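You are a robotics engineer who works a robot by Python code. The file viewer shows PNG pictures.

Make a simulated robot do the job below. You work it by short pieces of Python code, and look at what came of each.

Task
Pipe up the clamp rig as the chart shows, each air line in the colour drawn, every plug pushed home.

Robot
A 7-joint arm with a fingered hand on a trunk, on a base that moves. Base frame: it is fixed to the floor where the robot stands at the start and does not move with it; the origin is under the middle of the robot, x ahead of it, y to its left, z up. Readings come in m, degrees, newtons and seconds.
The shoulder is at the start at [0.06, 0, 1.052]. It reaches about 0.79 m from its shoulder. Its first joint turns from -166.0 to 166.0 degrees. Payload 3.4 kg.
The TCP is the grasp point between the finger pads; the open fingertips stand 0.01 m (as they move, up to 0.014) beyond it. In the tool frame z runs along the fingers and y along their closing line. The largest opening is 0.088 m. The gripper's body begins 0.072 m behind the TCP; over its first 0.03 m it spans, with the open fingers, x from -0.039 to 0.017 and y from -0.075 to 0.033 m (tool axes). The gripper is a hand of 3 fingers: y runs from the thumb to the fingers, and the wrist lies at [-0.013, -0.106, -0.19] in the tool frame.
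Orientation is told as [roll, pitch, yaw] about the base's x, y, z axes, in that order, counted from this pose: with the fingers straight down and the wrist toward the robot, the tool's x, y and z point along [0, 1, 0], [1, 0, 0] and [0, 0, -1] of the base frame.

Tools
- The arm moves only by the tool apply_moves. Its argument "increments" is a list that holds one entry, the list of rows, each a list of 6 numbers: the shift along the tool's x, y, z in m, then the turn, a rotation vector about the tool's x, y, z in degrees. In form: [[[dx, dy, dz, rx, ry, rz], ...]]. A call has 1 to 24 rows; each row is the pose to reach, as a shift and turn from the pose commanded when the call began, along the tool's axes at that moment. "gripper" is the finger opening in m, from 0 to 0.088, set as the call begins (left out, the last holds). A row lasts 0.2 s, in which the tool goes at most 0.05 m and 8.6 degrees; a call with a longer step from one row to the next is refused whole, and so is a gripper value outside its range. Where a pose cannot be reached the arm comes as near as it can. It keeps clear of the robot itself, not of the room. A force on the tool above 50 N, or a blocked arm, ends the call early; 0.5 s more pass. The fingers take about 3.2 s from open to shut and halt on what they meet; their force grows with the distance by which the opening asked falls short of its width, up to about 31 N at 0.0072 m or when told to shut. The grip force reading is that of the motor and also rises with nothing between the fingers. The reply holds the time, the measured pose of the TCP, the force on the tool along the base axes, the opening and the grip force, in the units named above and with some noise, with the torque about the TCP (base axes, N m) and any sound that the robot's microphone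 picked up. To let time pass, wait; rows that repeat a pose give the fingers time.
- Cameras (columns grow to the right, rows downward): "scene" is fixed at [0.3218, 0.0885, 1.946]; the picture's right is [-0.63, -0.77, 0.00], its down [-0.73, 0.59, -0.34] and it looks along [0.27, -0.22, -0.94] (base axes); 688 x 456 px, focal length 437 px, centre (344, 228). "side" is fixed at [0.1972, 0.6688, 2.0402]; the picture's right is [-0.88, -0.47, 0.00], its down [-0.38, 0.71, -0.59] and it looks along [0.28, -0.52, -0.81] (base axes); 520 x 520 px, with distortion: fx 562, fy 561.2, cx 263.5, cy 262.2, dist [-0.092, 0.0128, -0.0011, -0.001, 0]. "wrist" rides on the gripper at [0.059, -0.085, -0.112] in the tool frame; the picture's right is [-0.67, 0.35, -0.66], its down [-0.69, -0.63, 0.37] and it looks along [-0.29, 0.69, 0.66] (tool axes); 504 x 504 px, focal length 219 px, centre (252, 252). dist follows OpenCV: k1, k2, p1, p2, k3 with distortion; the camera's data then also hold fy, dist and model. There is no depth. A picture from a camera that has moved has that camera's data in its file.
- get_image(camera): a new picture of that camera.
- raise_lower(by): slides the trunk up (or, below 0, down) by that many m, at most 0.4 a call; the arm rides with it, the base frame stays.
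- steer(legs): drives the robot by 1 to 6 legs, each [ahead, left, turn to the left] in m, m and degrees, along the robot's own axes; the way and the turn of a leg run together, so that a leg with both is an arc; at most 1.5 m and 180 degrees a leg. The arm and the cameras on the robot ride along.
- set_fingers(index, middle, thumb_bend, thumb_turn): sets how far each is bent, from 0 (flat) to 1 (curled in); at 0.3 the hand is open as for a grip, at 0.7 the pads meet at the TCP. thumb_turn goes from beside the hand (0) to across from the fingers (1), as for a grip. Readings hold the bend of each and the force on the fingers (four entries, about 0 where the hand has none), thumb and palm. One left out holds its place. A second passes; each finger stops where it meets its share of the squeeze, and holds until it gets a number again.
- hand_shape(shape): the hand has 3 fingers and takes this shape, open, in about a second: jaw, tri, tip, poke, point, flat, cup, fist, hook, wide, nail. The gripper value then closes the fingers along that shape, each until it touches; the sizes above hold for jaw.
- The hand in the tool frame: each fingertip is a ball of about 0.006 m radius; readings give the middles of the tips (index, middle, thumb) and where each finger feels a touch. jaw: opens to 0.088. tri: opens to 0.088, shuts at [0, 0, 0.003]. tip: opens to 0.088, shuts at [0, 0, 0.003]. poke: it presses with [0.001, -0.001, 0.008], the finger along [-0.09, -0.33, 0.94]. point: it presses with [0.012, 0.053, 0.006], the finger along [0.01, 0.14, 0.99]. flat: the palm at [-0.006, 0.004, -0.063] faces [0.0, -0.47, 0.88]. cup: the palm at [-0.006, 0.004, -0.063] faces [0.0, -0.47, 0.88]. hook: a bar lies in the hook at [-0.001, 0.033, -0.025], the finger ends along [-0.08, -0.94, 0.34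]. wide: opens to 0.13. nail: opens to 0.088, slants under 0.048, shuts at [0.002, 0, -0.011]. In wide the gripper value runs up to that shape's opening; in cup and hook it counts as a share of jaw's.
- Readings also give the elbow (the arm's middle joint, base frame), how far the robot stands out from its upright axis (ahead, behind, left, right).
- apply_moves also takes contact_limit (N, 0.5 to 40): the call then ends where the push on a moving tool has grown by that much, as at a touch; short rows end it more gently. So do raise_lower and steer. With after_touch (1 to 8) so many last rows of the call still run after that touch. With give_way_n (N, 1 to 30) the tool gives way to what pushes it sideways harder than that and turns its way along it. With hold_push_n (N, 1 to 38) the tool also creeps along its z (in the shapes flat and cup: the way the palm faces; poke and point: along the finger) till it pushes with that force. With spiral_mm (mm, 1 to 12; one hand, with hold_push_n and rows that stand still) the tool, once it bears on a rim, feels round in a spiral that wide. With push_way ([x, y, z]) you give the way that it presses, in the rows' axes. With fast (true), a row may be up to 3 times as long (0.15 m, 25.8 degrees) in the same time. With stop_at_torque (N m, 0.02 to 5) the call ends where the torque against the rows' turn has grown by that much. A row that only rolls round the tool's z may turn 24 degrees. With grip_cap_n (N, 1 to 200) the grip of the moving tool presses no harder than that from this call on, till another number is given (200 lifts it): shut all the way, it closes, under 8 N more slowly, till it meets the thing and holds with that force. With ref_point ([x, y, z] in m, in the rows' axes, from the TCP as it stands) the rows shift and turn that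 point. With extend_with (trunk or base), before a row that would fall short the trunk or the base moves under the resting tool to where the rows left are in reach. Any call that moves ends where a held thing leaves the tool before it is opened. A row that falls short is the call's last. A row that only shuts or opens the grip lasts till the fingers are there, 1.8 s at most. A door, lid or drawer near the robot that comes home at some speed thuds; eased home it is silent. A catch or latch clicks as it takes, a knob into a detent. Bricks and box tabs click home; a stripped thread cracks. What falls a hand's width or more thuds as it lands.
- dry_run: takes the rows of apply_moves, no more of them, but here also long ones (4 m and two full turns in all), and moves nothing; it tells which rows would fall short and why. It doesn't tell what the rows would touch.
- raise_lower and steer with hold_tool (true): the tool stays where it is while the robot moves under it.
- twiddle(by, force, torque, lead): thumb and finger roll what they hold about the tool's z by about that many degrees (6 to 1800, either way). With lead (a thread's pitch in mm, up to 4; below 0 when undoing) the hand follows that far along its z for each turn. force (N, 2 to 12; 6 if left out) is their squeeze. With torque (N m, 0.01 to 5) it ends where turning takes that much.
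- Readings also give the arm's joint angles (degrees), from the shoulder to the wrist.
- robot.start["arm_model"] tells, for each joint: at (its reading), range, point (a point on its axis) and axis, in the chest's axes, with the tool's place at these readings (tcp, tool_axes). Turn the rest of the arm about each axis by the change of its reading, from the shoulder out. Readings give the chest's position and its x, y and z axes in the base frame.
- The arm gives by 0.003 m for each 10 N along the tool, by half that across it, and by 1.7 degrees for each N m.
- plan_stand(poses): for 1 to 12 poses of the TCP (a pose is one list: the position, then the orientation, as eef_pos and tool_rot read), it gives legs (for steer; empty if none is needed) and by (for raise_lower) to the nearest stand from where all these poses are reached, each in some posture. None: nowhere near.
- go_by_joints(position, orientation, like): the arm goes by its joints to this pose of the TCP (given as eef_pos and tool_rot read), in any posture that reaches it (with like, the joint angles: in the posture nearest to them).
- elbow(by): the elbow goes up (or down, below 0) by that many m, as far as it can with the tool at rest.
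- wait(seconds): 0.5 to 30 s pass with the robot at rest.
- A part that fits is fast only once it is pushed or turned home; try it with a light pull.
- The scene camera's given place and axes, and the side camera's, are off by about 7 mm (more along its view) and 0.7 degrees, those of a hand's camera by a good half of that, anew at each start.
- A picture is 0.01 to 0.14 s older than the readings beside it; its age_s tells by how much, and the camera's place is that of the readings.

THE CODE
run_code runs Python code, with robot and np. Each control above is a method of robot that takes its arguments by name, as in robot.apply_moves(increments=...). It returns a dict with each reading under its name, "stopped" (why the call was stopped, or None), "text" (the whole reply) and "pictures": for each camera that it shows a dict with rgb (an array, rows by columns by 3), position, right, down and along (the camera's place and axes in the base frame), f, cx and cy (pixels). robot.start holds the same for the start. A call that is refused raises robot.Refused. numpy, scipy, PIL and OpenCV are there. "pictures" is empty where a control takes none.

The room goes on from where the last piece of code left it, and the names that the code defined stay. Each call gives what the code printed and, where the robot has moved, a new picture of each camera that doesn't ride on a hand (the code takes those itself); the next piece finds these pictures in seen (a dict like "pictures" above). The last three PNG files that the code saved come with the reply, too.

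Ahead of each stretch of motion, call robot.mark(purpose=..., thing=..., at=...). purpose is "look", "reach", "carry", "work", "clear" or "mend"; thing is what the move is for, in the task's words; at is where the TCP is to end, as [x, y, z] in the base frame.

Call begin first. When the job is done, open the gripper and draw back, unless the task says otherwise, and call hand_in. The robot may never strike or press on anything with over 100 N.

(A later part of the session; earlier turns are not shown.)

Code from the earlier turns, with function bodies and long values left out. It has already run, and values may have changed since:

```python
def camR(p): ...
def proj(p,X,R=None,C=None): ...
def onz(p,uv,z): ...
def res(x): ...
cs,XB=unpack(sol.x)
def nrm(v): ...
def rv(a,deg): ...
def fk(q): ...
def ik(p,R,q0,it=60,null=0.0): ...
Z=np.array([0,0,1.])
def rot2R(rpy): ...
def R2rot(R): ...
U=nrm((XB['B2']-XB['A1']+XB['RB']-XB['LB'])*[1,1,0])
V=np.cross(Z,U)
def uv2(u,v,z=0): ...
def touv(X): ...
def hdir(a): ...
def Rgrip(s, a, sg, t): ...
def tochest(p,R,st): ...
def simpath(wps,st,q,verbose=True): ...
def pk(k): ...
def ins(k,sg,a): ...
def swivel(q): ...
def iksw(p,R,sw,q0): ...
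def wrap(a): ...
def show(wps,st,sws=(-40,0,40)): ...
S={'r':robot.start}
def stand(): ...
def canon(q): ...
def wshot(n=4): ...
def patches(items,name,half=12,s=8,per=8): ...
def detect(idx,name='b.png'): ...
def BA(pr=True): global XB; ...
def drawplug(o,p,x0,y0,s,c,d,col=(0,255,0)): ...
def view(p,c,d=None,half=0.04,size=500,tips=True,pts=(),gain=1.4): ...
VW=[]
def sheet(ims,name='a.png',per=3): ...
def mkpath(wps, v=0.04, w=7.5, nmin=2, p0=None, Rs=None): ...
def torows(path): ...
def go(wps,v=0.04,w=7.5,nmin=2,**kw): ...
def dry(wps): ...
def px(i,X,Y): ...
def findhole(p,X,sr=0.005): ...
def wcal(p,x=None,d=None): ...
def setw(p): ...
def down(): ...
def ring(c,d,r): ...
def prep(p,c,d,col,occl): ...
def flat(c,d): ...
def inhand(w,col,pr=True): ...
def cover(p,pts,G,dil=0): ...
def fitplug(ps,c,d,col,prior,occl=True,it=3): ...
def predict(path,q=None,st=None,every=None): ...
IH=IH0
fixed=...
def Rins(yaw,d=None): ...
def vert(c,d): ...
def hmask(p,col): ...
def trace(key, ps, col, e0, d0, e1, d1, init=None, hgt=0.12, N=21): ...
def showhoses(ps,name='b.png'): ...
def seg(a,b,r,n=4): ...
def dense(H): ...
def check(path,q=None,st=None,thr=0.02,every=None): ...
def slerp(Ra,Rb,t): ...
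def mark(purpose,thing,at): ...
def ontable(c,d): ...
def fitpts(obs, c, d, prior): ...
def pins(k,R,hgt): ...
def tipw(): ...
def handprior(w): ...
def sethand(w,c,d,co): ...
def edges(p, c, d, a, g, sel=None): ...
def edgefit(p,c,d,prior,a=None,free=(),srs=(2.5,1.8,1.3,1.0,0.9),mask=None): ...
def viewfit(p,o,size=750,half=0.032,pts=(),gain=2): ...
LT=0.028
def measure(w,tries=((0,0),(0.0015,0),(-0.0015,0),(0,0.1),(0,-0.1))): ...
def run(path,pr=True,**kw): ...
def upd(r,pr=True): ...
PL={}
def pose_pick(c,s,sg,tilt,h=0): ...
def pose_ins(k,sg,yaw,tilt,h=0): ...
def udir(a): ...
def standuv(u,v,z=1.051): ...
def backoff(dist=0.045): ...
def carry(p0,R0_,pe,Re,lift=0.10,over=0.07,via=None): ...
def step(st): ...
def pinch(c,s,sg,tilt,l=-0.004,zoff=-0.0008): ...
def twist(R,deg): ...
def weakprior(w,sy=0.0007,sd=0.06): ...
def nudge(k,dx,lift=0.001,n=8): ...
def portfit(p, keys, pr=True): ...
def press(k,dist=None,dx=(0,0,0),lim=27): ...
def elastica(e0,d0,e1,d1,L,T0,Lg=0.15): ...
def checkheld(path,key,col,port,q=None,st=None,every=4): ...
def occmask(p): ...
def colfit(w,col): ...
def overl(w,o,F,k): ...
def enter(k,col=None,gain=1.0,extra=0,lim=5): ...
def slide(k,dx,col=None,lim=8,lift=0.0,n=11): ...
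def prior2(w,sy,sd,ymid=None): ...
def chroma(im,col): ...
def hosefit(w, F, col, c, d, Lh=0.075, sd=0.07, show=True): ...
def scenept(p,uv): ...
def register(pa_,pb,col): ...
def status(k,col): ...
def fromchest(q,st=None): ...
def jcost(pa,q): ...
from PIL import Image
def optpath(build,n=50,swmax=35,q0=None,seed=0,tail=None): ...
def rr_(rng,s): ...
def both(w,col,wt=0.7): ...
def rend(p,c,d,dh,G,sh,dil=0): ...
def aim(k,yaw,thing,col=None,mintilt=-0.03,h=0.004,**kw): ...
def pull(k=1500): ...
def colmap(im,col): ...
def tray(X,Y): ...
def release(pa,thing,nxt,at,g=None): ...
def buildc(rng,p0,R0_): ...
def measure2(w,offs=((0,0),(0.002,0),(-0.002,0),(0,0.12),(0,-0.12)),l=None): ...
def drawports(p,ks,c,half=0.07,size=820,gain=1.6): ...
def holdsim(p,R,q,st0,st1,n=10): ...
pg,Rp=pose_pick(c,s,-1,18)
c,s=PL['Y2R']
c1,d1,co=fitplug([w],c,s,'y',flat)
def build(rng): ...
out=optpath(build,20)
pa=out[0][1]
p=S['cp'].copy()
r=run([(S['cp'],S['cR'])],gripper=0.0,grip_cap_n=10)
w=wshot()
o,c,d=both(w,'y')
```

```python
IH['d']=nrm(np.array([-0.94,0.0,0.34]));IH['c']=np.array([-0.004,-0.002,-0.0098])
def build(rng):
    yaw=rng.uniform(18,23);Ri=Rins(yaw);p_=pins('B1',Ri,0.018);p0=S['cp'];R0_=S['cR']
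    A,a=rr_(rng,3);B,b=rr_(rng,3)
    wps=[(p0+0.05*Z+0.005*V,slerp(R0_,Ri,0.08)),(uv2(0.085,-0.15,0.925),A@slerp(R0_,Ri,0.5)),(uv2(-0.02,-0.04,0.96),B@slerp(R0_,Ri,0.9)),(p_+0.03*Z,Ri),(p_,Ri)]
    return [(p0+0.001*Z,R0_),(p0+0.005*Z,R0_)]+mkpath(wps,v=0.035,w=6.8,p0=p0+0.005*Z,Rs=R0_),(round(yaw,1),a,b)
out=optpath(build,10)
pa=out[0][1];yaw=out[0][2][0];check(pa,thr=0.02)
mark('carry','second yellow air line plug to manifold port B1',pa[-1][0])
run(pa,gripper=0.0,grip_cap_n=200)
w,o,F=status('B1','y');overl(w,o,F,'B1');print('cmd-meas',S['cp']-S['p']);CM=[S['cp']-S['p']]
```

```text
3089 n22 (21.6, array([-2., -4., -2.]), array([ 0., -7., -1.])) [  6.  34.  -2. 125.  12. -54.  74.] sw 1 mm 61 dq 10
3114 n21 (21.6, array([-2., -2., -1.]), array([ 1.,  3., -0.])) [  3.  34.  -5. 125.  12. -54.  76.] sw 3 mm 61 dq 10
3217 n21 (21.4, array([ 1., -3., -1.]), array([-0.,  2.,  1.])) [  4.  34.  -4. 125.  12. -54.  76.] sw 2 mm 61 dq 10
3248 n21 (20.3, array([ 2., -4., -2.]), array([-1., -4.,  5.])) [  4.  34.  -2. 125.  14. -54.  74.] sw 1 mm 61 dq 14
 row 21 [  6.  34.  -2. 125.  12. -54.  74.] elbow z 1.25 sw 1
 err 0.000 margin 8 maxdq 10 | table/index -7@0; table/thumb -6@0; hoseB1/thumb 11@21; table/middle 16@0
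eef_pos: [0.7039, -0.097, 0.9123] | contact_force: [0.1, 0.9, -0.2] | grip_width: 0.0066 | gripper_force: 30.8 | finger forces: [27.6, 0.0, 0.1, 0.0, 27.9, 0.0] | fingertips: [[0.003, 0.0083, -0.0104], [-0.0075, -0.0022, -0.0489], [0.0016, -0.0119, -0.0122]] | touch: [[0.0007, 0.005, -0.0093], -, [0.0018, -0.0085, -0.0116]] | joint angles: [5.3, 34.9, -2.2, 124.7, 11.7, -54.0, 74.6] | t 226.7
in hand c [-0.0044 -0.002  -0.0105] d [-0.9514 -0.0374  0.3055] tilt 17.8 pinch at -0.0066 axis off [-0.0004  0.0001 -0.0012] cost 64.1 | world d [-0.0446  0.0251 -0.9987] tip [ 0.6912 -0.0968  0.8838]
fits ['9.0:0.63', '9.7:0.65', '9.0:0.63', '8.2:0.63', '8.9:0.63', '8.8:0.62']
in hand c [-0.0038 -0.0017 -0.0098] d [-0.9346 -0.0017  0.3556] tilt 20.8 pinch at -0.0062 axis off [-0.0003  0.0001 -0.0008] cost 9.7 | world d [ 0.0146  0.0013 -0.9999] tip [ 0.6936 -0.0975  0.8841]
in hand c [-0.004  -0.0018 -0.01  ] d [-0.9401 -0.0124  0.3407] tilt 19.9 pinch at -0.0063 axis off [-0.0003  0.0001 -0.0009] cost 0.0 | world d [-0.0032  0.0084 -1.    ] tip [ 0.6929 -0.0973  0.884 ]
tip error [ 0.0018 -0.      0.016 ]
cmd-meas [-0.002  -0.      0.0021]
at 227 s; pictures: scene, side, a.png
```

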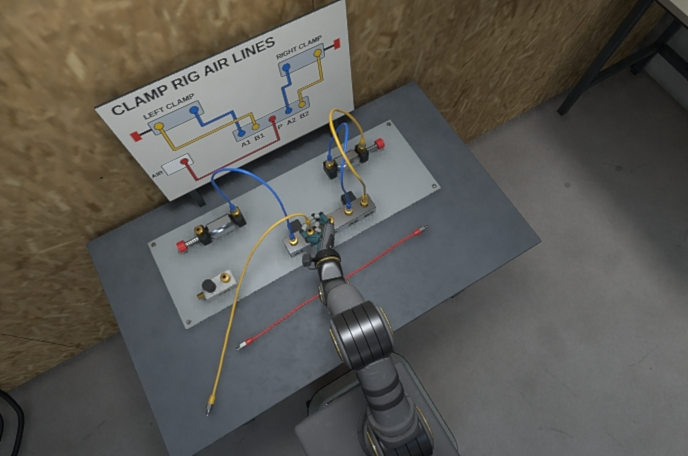

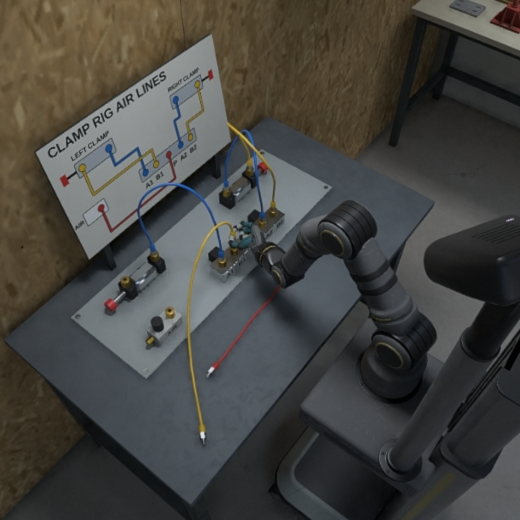

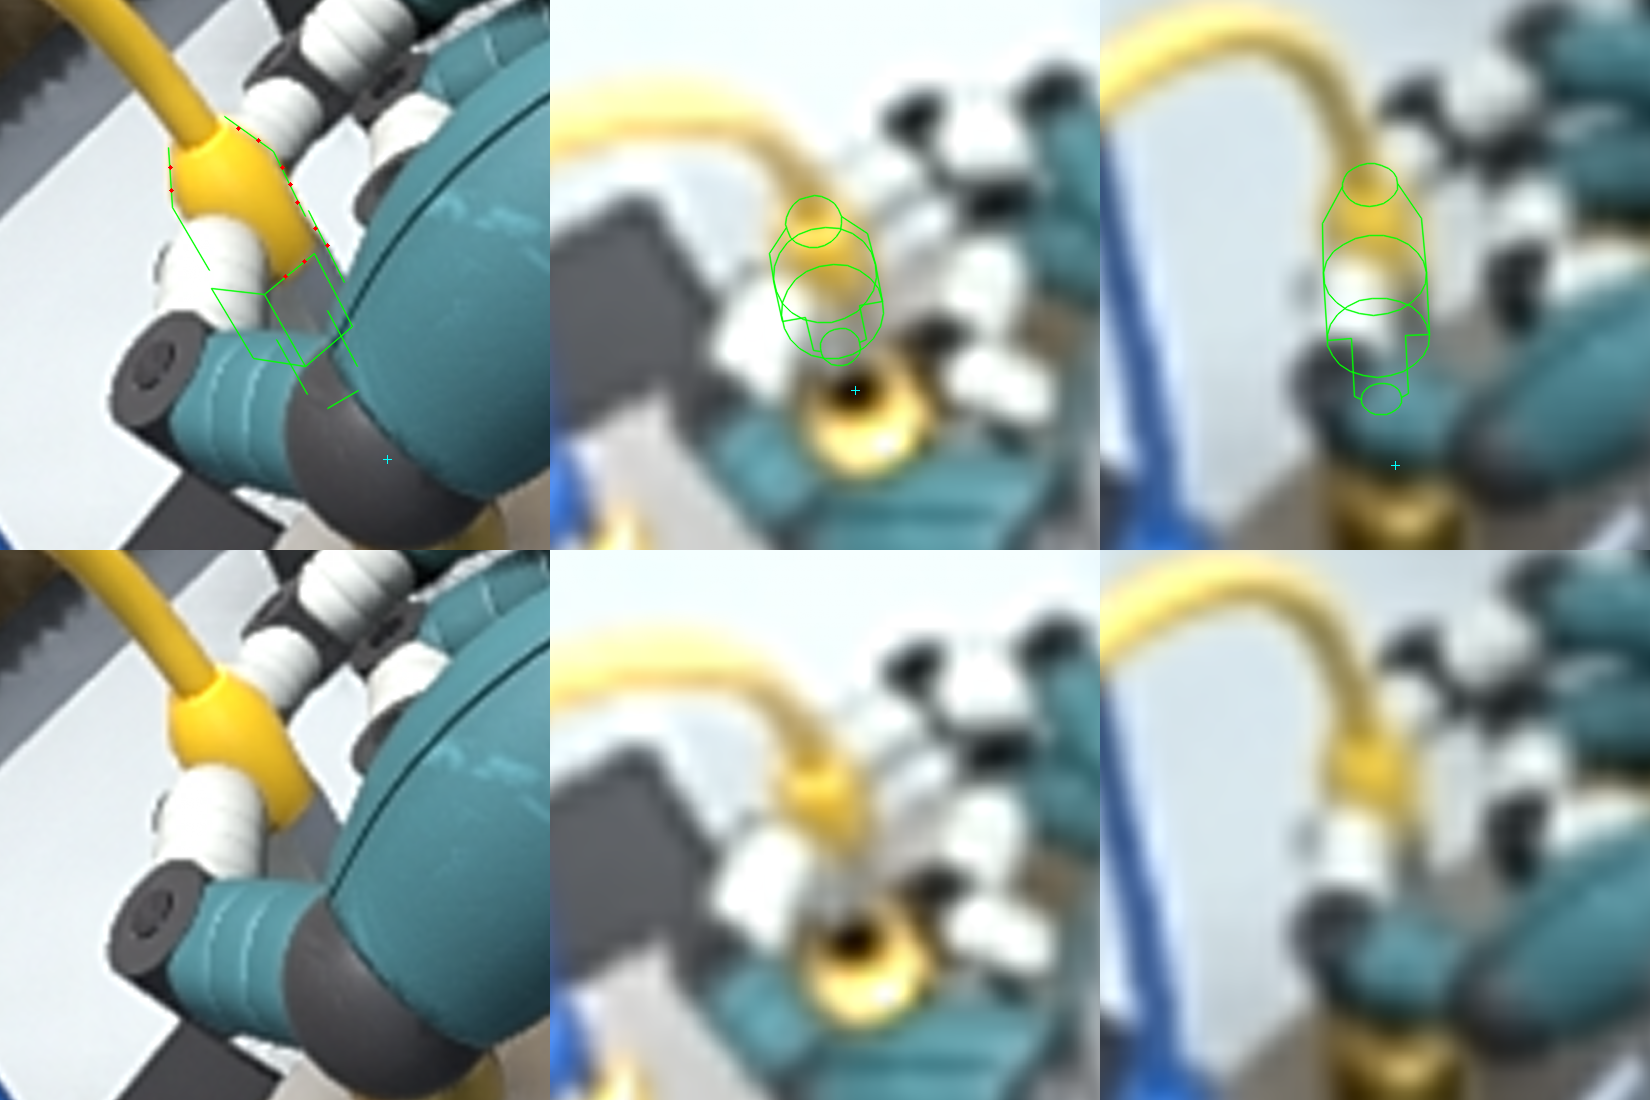

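```python
w=wshot(12)
print(touv(onz(F[0],np.array([211.,402.]),0.807)))
om=occmask(w);res_=[]
c0=w['tp']+w['tR']@IH['c'];d0=w['tR']@IH['d'];vd=nrm(c0-w['C']);n=nrm(np.cross(d0,vd))
for b in (-0.1,-0.05,0,0.05,0.1):
    for dl in (-0.001,0.001):
        o=edgefit(w,c0+dl*d0+0.006*b*n,nrm(d0+b*n),weakprior(w,0.0005,0.04),mask=om);res_.append(o)
        print(b,dl,'%.1f'%o['score'],o['n'],w['tR'].T@o['d'],o['c']+LT*o['d']-XB['B1'])
o=max(res_,key=lambda o:o['score'])
print(len(VW))
sheet([viewfit(w,o,size=820,half=0.024,gain=1.3),view(w,o['c']+0.005*o['d'],None,half=0.024,size=820,tips=False,gain=2.2)],per=2)
```

```text
[-0.4746 -0.246   0.807 ]
-0.1 -0.001 9.7 11 [-0.9372 -0.0121  0.3486] [0.0021 0.     0.0161]
-0.1 0.001 9.1 10 [-0.9449 -0.018   0.3268] [0.0012 0.0001 0.0159]
-0.05 -0.001 9.8 11 [-0.9376 -0.0113  0.3476] [ 0.0021 -0.      0.0161]
-0.05 0.001 9.1 10 [-0.9421 -0.0164  0.3351] [0.0016 0.0001 0.0159]
0 -0.001 9.0 10 [-0.943  -0.0153  0.3326] [0.0015 0.     0.0159]
0 0.001 9.0 10 [-0.9429 -0.0184  0.3326] [0.0015 0.0001 0.016 ]
0.05 -0.001 9.7 11 [-0.9377 -0.0112  0.3473] [ 0.0021 -0.      0.0161]
0.05 0.001 9.0 10 [-0.9429 -0.0176  0.3326] [0.0015 0.0001 0.0159]
0.1 -0.001 9.0 10 [-0.9436 -0.0184  0.3305] [0.0014 0.0001 0.0159]
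0.1 0.001 9.0 10 [-0.9433 -0.018   0.3314] [0.0014 0.0001 0.0159]
262
at 227 s; pictures: a.png
```

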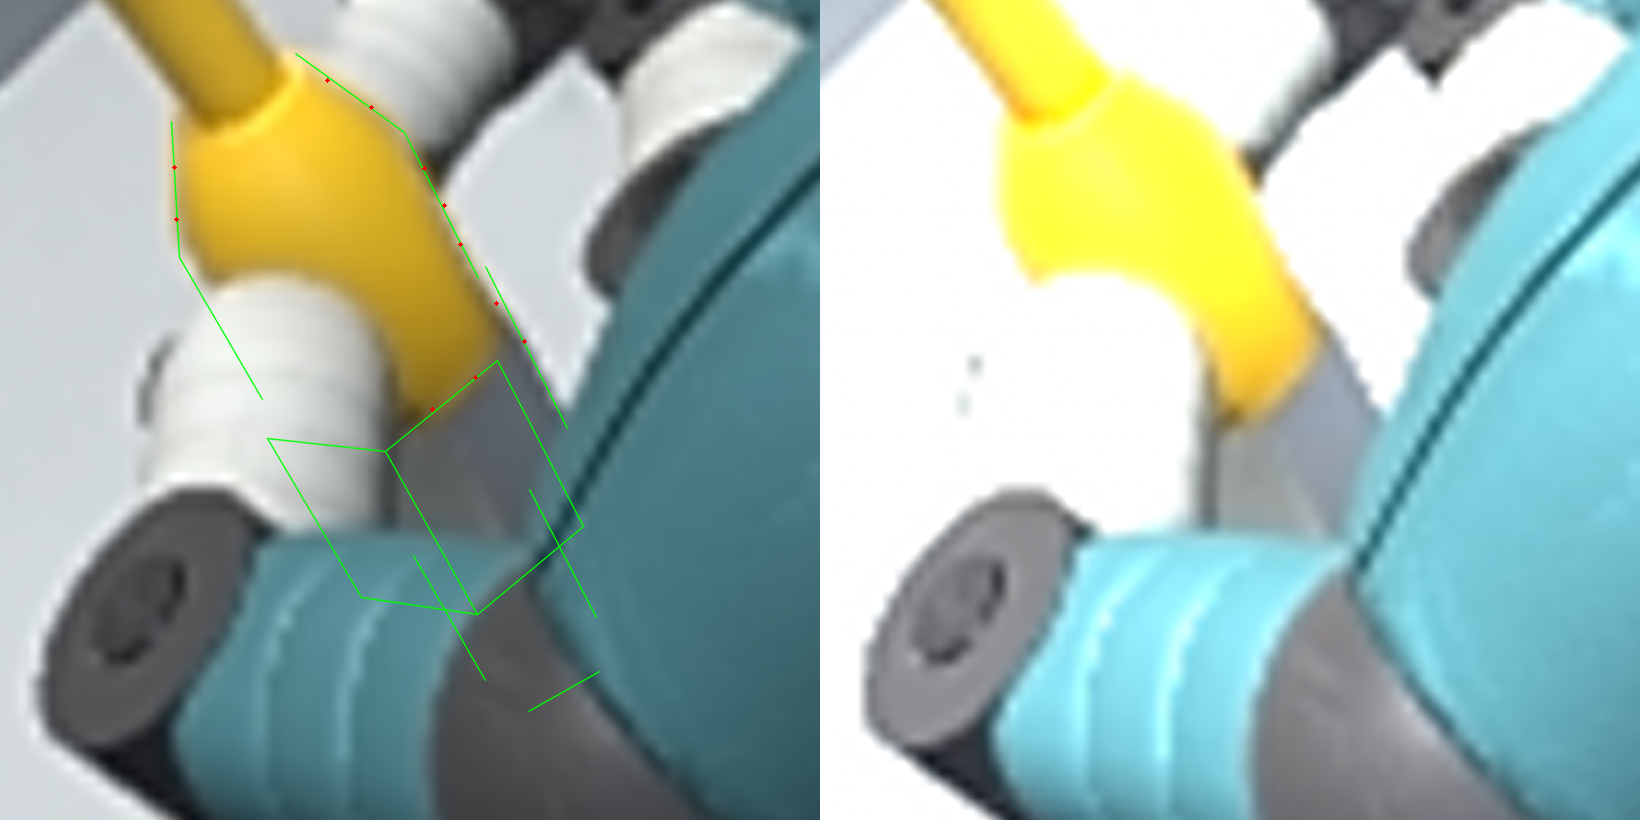

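```python
res_=[]
for t in (-25,-20,-15,-10,10,15,20,25):
  for b in (-0.05,0.05):
    d2=nrm(o['d']+b*n);a=rv(o['d'],t)@o['a'];a=nrm(a-d2*(a@d2))
    o2=edgefit(w,o['c']+0.001*d0,d2,weakprior(w,0.0005,0.04),a,srs=(1.3,1.0,0.9,0.9),mask=om)
    E=edges(w,o2['c'],o2['d'],o2['a'],o2['g']);dm=min(np.linalg.norm(proj(w,E[k][0])-px(262,447,422)) for k in E if k[0]=='r')
    res_.append((dm,o2));print(t,b,'%.1f %.1f'%(o2['score'],dm),o2['n'],w['tR'].T@o2['d'],o2['c']+LT*o2['d']-XB['B1'])
o2=max([x for x in res_ if x[0]<1.5] or res_,key=lambda x:x[1]['score'])[1]
sheet([viewfit(w,o2,size=820,half=0.024,gain=1.3),view(F[0],o2['c'],o2['d'],half=0.03,size=820,tips=False,gain=1.2,pts=[XB['B1']])],per=2)
```

```text
-25 -0.05 8.3 0.1 9 [-0.9406 -0.0153  0.3392] [0.0018 0.0001 0.0159]
-25 0.05 8.4 0.2 9 [-0.9415 -0.0189  0.3365] [0.0016 0.0002 0.0159]
-20 -0.05 9.1 4.2 10 [-0.9447 -0.0191  0.3274] [0.0012 0.0001 0.0159]
-20 0.05 8.3 0.9 9 [-0.9411 -0.0139  0.338 ] [0.0017 0.     0.016 ]
-15 -0.05 8.2 0.2 9 [-0.9403 -0.0129  0.34  ] [0.0018 0.     0.016 ]
-15 0.05 9.0 4.8 10 [-0.943  -0.0187  0.3324] [0.0015 0.0002 0.0159]
-10 -0.05 9.0 4.6 10 [-0.9421 -0.0159  0.335 ] [0.0016 0.0001 0.0159]
-10 0.05 9.0 4.5 10 [-0.9434 -0.0162  0.3312] [0.0015 0.     0.0159]
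10 -0.05 8.4 0.3 9 [-0.9409 -0.0159  0.3384] [0.0017 0.0001 0.0159]
10 0.05 9.0 4.7 10 [-0.9416 -0.0161  0.3363] [0.0016 0.0001 0.016 ]
15 -0.05 8.4 0.2 9 [-0.9396 -0.0155  0.3419] [0.0018 0.0001 0.0159]
15 0.05 8.4 0.2 9 [-0.9411 -0.0154  0.3378] [0.0017 0.0001 0.016 ]
20 -0.05 4.9 4.7 6 [-0.9555 -0.0118  0.2948] [-0.0009 -0.0006  0.0176]
20 0.05 8.3 0.3 9 [-0.9414 -0.0154  0.3368] [0.0016 0.0001 0.016 ]
25 -0.05 8.2 0.3 9 [-0.9413 -0.0134  0.3372] [0.0017 0.     0.016 ]
25 0.05 8.2 1.0 9 [-0.9413 -0.0126  0.3374] [ 0.0017 -0.      0.016 ]
at 227 s; pictures: a.png
```

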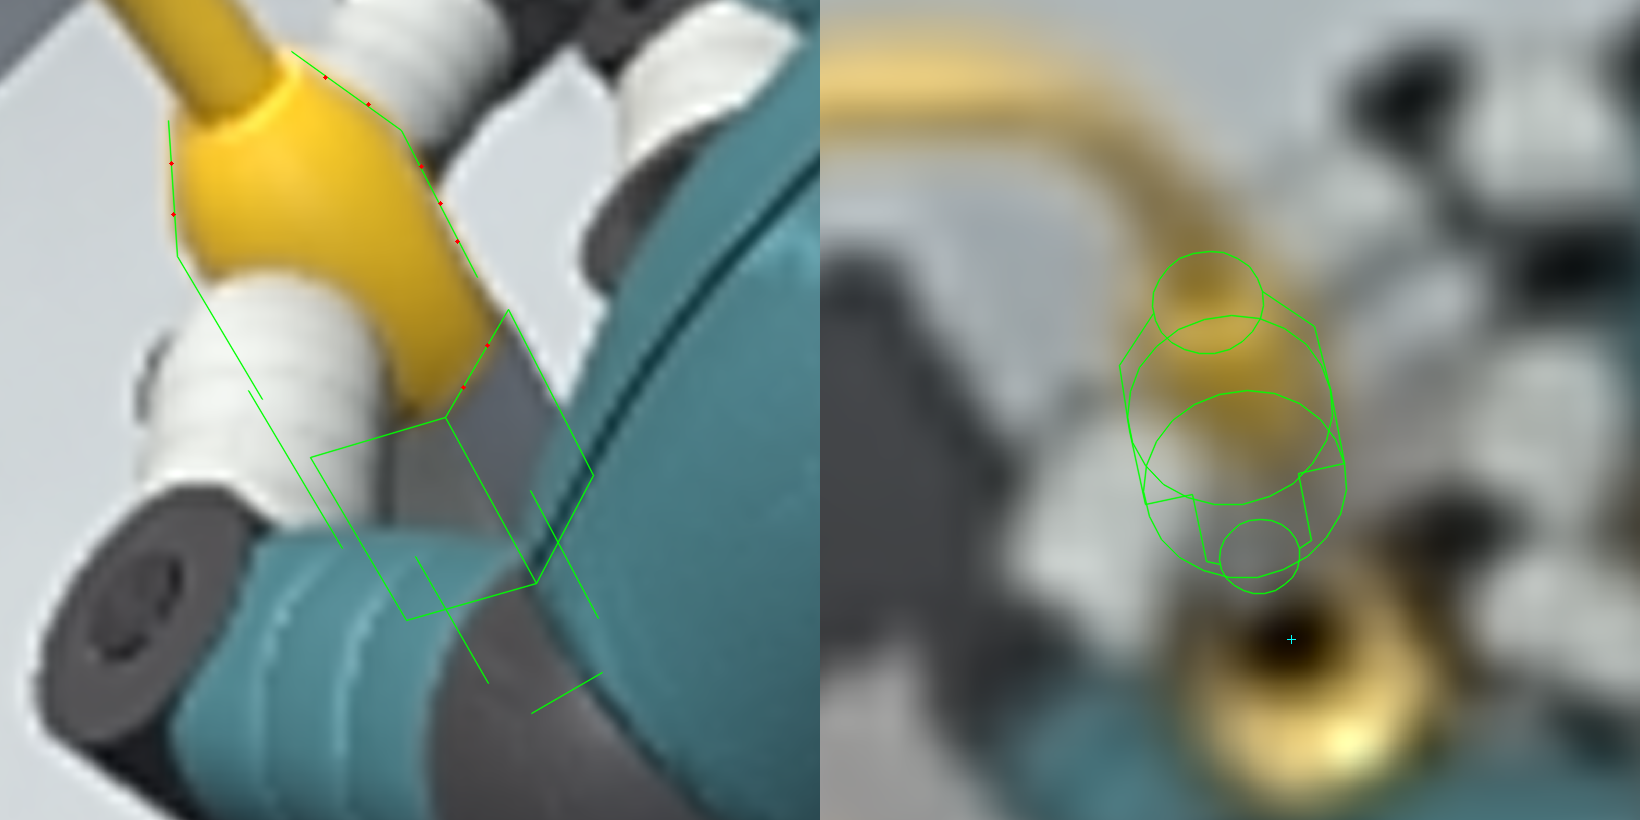

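```python
sethand(w,o2['c'],nrm(o2['d']-0.015*np.array([1,0,0])),0)
p=S['cp'].copy();mark('work','second yellow air line plug into manifold port B1',p-0.031*Z)
zs=[0.003,0.007,0.011,0.014]+[0.014+0.00125*i for i in range(1,10)]
run([(p-z*Z,S['cR']) for z in zs],contact_limit=4.5)
print('rigid tip',tipw()-XB['B1'],'xy drift',S['p']-p)
w,o,F=status('B1','y');overl(w,o,F,'B1')
```

```text
in hand c [-0.004  -0.0019 -0.01  ] d [-0.9463 -0.022   0.3226] tilt 18.8 pinch at -0.0064 axis off [-0.0003  0.0001 -0.0007] cost 0.0 | world d [-0.024   0.0138 -0.9996] tip [ 0.6923 -0.0971  0.8839]
eef_pos: [0.7014, -0.0967, 0.893] | contact_force: [0.7, -0.6, -1.0] | grip_width: 0.0072 | gripper_force: 31.2 | finger forces: [28.6, 0.0, 0.1, 0.0, 28.9, 0.0] | fingertips: [[0.003, 0.0083, -0.0104], [-0.0075, -0.0022, -0.0489], [0.0016, -0.0119, -0.0122]] | touch: [[0.0013, 0.0045, -0.0082], -, [0.0021, -0.0096, -0.0105]] | joint angles: [5.6, 38.8, -2.0, 123.6, 11.3, -56.7, 75.3] | stopped in row 10: the force on the tool changed by as much as was asked; the commanded pose now lies on the row's line, as far along as the tool got | t 229.2
rigid tip [-0.0013  0.0005 -0.0034] xy drift [-0.0005  0.0003 -0.0214]
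in hand c [-0.0044 -0.0022 -0.0106] d [-0.9448 -0.0366  0.3256] tilt 19.0 pinch at -0.0065 axis off [-0.0005 -0.0002 -0.0014] cost 60.5 | world d [-0.0238  0.0288 -0.9993] tip [ 0.689  -0.0961  0.8645]
fits ['9.3:0.66', '9.3:0.66', '9.2:0.67', '8.4:0.67', '9.3:0.66', '9.2:0.66']
in hand c [-0.004  -0.0017 -0.0099] d [-0.9284  0.006   0.3715] tilt 21.8 pinch at -0.0063 axis off [-0.0004  0.0001 -0.001 ] cost 9.3 | world d [ 0.0329 -0.0027 -0.9995] tip [ 0.6915 -0.0974  0.8647]
in hand c [-0.0041 -0.0019 -0.0101] d [-0.9337 -0.0068  0.3579] tilt 21.0 pinch at -0.0064 axis off [-0.0004 -0.     -0.0011] cost 0.0 | world d [ 0.0159  0.0068 -0.9999] tip [ 0.6908 -0.097   0.8646]
tip error [-0.0004  0.0003 -0.0034]
at 229 s; pictures: scene, side, a.png
```

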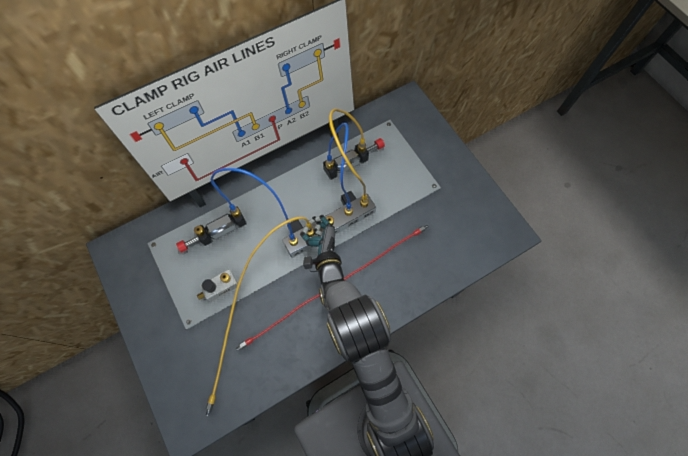

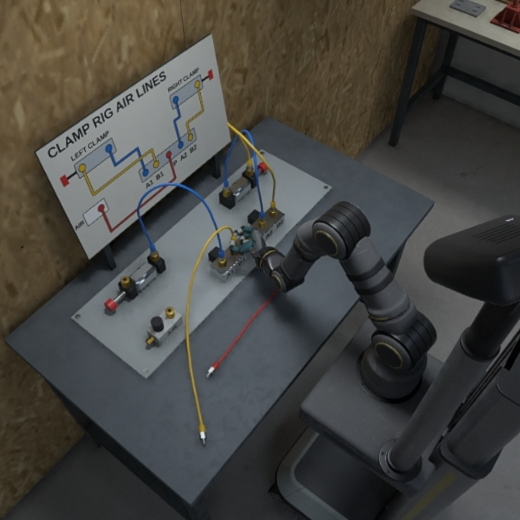

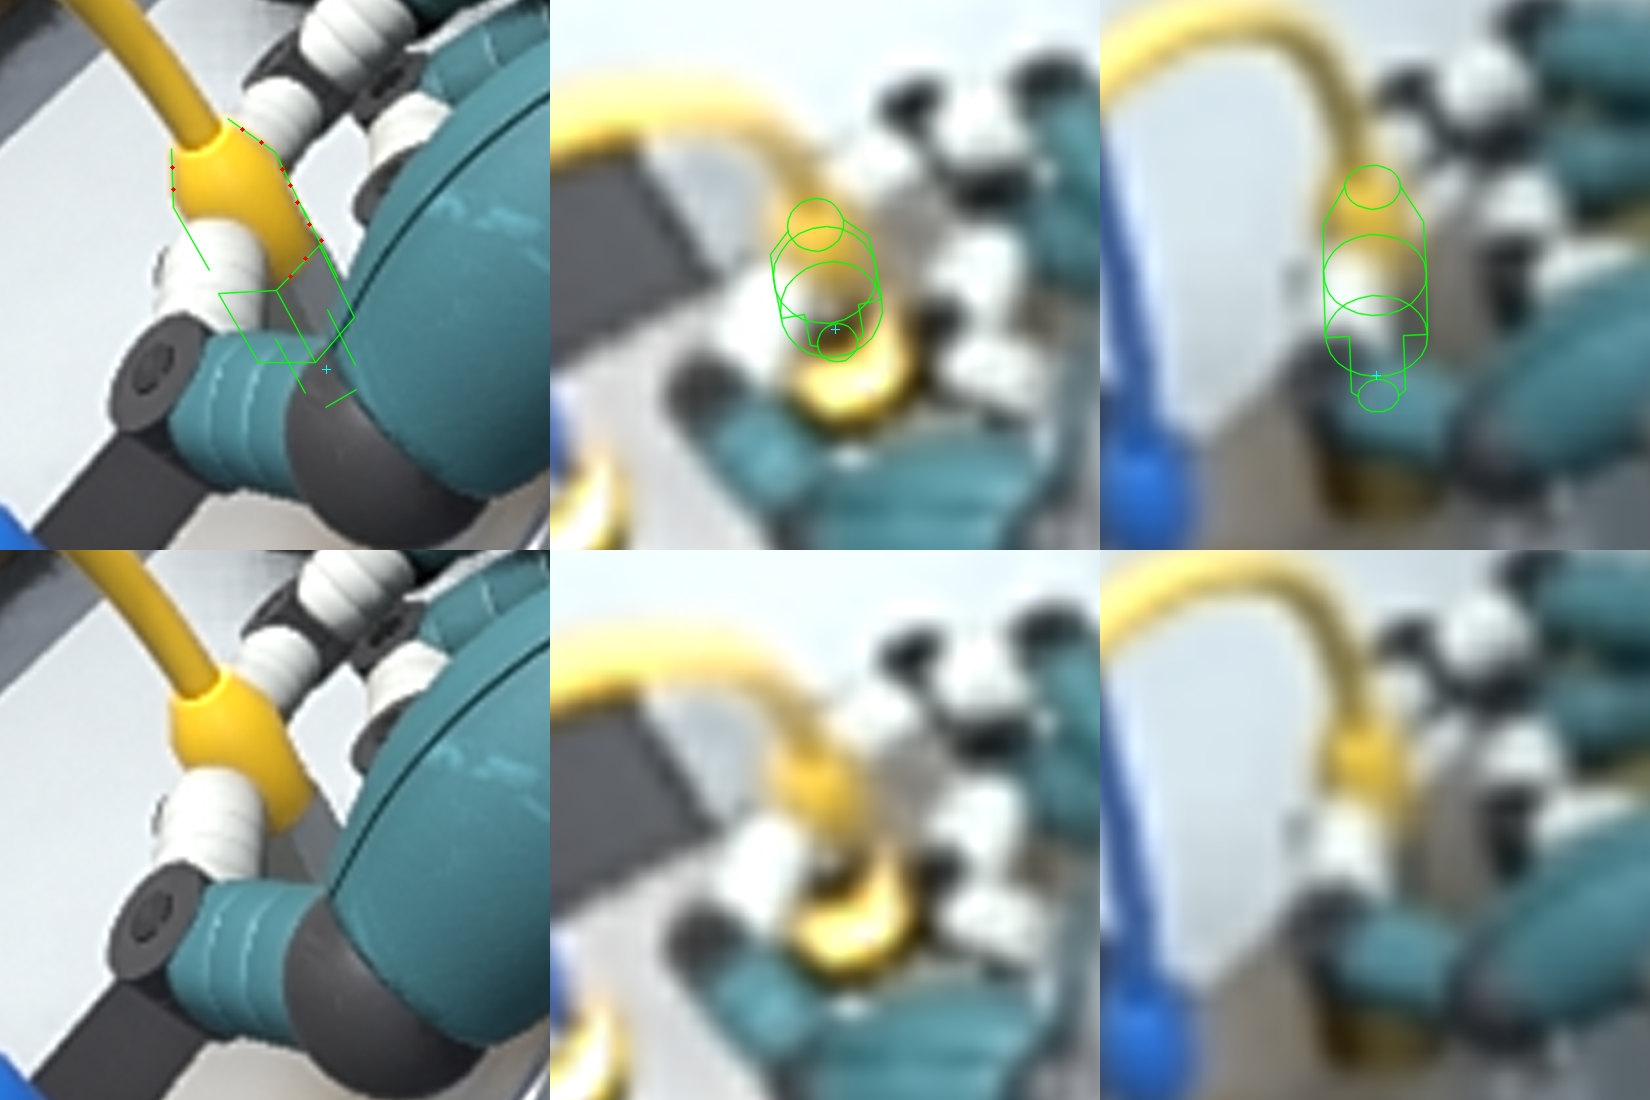

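```python
def press(k,dist=None,dx=(0,0,0),lim=27,st=0.003):
    if dist is None: dist=0.014+(tipw()-XB[k])[2]+0.0145
    n=int(np.ceil(dist/st));dx=np.array(dx)
    r=run([(S['cp']+dx*min(1,i/2)-dist*i/n*Z,S['cR']) for i in range(1,n+1)],contact_limit=lim)
    return 'snap' in r['text']
sn=press('B1',dist=0.026,dx=(0.0004,0,0))
print('snap',sn)
if sn: r=pull(1600)
w,o,F=status('B1','y');overl(w,o,F,'B1')
```

```text
eef_pos: [0.7021, -0.0967, 0.8774] | contact_force: [-1.8, 1.3, 19.6] | grip_width: 0.0083 | gripper_force: 31.5 | finger forces: [29.7, 0.0, 0.1, 0.0, 32.7, 0.1] | fingertips: [[0.003, 0.0083, -0.0104], [-0.0075, -0.0022, -0.0489], [0.0053, -0.0118, -0.0132]] | touch: [[0.0008, 0.0045, -0.0078], -, [0.0051, -0.0088, -0.0118]] | joint angles: [5.8, 43.3, -1.9, 121.6, 11.1, -59.8, 75.7] | t 231.3
snap False
in hand c [ 0.0053 -0.0016 -0.0133] d [-0.9579 -0.1654  0.2347] tilt 13.6 pinch at 0.0015 axis off [-0.0003 -0.0001 -0.0011] cost 45.3 | world d [-0.1266  0.1299 -0.9834] tip [ 0.6877 -0.0937  0.8593]
fits ['14.5:0.42', '14.5:0.42', '14.4:0.42', '14.5:0.42', '14.5:0.42', '14.1:0.42']
in hand c [ 0.0053 -0.0015 -0.0129] d [-0.9563 -0.1746  0.2345] tilt 13.6 pinch at 0.0014 axis off [-0.0002 -0.     -0.0008] cost 14.5 | world d [-0.1282  0.139  -0.982 ] tip [ 0.688  -0.0934  0.8592]
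in hand c [ 0.0053 -0.0015 -0.013 ] d [-0.9568 -0.1718  0.2345] tilt 13.6 pinch at 0.0014 axis off [-0.0002 -0.     -0.0009] cost 0.0 | world d [-0.1277  0.1362 -0.9824] tip [ 0.6879 -0.0935  0.8592]
tip error [-0.0033  0.0038 -0.0088]
at 231 s; pictures: scene, side, a.png
```

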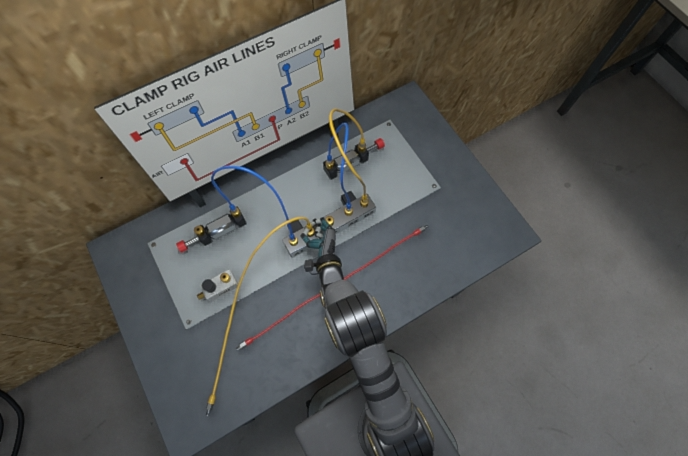

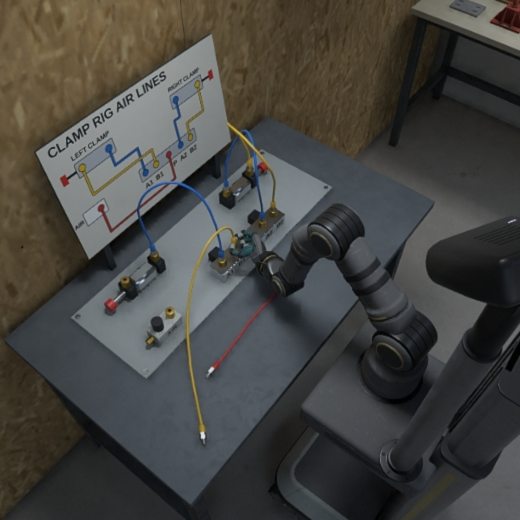

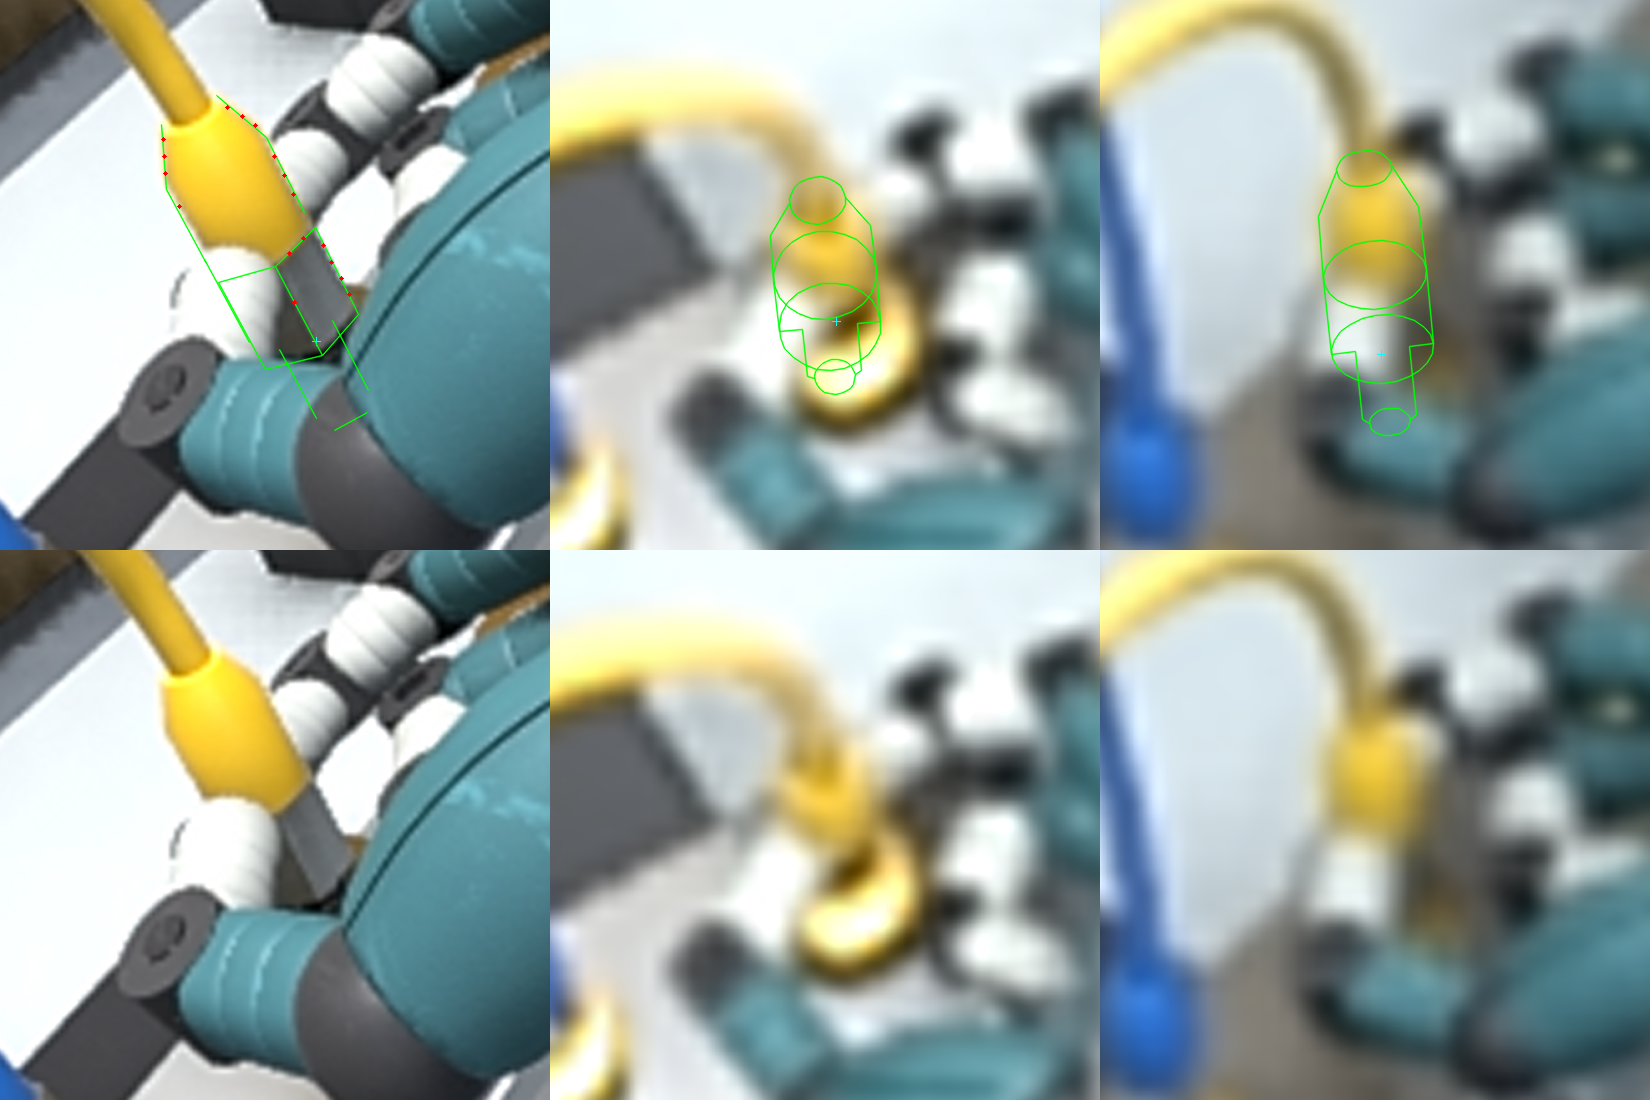

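```python
sn=press('B1',dist=0.009,dx=(-0.0005,0.0004,0),lim=15)
print('snap',sn)
if sn: r=pull(1600)
w,o,F=status('B1','y');overl(w,o,F,'B1')
```

```text
eef_pos: [0.7023, -0.0961, 0.8664] | contact_force: [-0.9, 3.5, 20.5] | grip_width: 0.0075 | gripper_force: 31.4 | finger forces: [31.8, 0.0, 0.0, 0.1, 34.0, 0.0] | fingertips: [[0.003, 0.0083, -0.0104], [-0.0075, -0.0022, -0.0489], [0.0054, -0.0103, -0.0138]] | touch: [[0.0025, 0.0057, -0.0103], -, [0.005, -0.0085, -0.0123]] | joint angles: [5.8, 45.2, -1.7, 120.8, 11.0, -60.8, 75.9] | t 232.2
snap False
in hand c [ 0.0138  0.0002 -0.0166] d [-0.9573 -0.1143  0.2654] tilt 15.4 pinch at 0.0105 axis off [-0.0005 -0.     -0.0017] cost 45.2 | world d [-0.0877  0.0856 -0.9925] tip [ 0.689  -0.096   0.8571]
fits ['17.8:0.40', '17.9:0.39', '17.7:0.39', '17.7:0.39', '17.8:0.39', '17.8:0.40']
in hand c [ 0.0136  0.0004 -0.0161] d [-0.958  -0.1468  0.2463] tilt 14.3 pinch at 0.0102 axis off [-0.0004 -0.     -0.0014] cost 17.9 | world d [-0.1124  0.1136 -0.9871] tip [ 0.6888 -0.0954  0.8569]
in hand c [ 0.0136  0.0004 -0.0162] d [-0.9579 -0.1371  0.2521] tilt 14.6 pinch at 0.0103 axis off [-0.0004 -0.     -0.0015] cost 0.0 | world d [-0.105   0.1052 -0.9889] tip [ 0.6889 -0.0956  0.857 ]
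tip error [-0.0023  0.0017 -0.011 ]
at 232 s; pictures: scene, side, a.png
```

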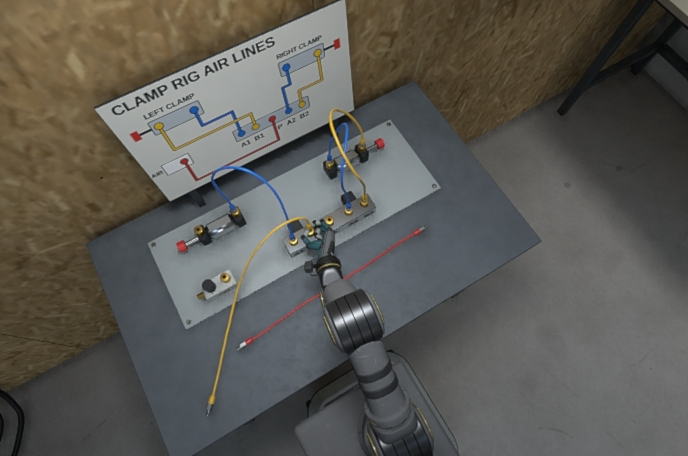

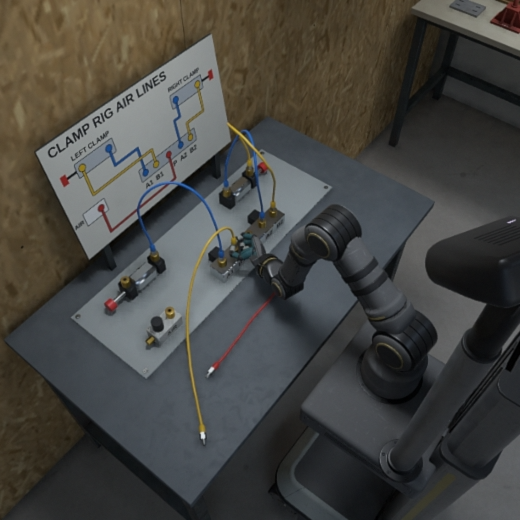

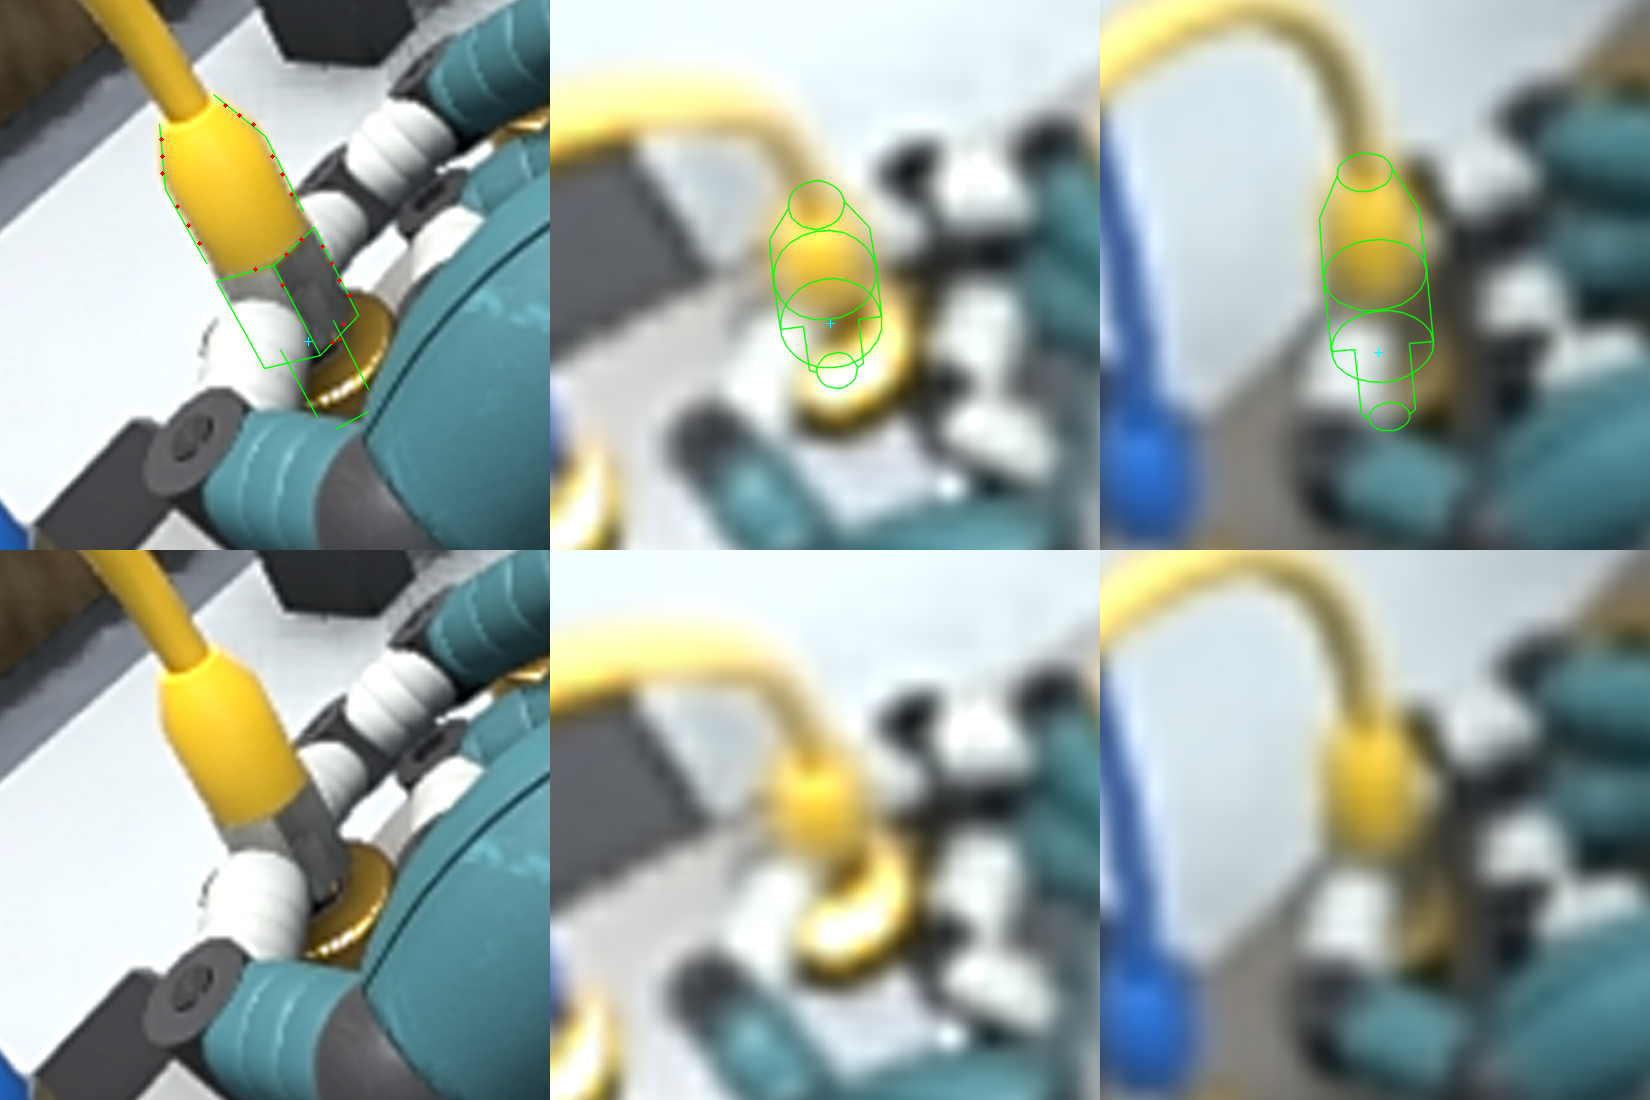

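```python
p=S['cp'].copy();R=S['cR'];print(p)
pt=np.array([0.7018,-0.0968,0.8995])
mark('mend','second yellow air line plug in port B1: grip anew at its tapered rear',pt)
run([(p+0.005*Z,R),(p+0.0105*Z,R)])
run([(p+0.011*Z,R),(p+0.012*Z,R),(p+0.016*Z,R),(p+0.025*Z,R),(pt-0.005*Z,R),(pt,R)],gripper=0.018)
F=fixed(8);w=wshot()
c=XB['B1']+0.019*Z
c1,d1,co=fitplug([w],c,-Z,'y',lambda c_,d_:[(c_[0]-c[0])/0.0005,(c_[1]-c[1])/0.0005,d_[0]/0.03,d_[1]/0.03]);print(c1-XB['B1'],d1,co)
t=w['tips'];print('tips mid rel c',w['tp']+w['tR']@((t[0]+t[2])/2)-c1,'cmd-meas',S['cp']-S['p'])
sheet([view(w,c1,d1,size=550),view(w,c1,None,size=550,tips=False),view(F[0],c1,d1,size=550,tips=False)])
```

```text
[ 0.7013 -0.0963  0.858 ]
eef_pos: [0.7019, -0.0963, 0.8696] | contact_force: [0.0, 4.5, -0.3] | grip_width: 0.0064 | gripper_force: 30.8 | finger forces: [27.3, 0.0, 0.1, 0.0, 31.8, 0.0] | fingertips: [[0.003, 0.0083, -0.0104], [-0.0075, -0.0022, -0.0489], [0.0039, -0.011, -0.0132]] | touch: [[0.003, 0.0062, -0.0101], -, [0.0038, -0.0078, -0.012]] | joint angles: [5.8, 43.8, -1.7, 121.7, 11.0, -59.8, 75.8] | t 232.9
eef_pos: [0.7028, -0.0972, 0.9016] | contact_force: [1.3, 0.8, -0.9] | grip_width: 0.0181 | gripper_force: 0.1 | finger forces: [0.0, 0.0, 0.0, 0.1, 0.1, 0.0] | fingertips: [[0.0015, 0.0148, -0.0098], [-0.0079, -0.0027, -0.0394], [0.0027, -0.016, -0.0122]] | joint angles: [5.9, 37.2, -1.6, 124.0, 11.5, -55.5, 74.7] | t 235.2
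[ 0.0003 -0.0007  0.022 ] [ 0.0959 -0.0411 -0.9945] 73.67129330691404
tips mid rel c [ 0.0018 -0.0006  0.0173] cmd-meas [-0.001   0.0004 -0.0021]
at 235 s; pictures: scene, side, a.png
```

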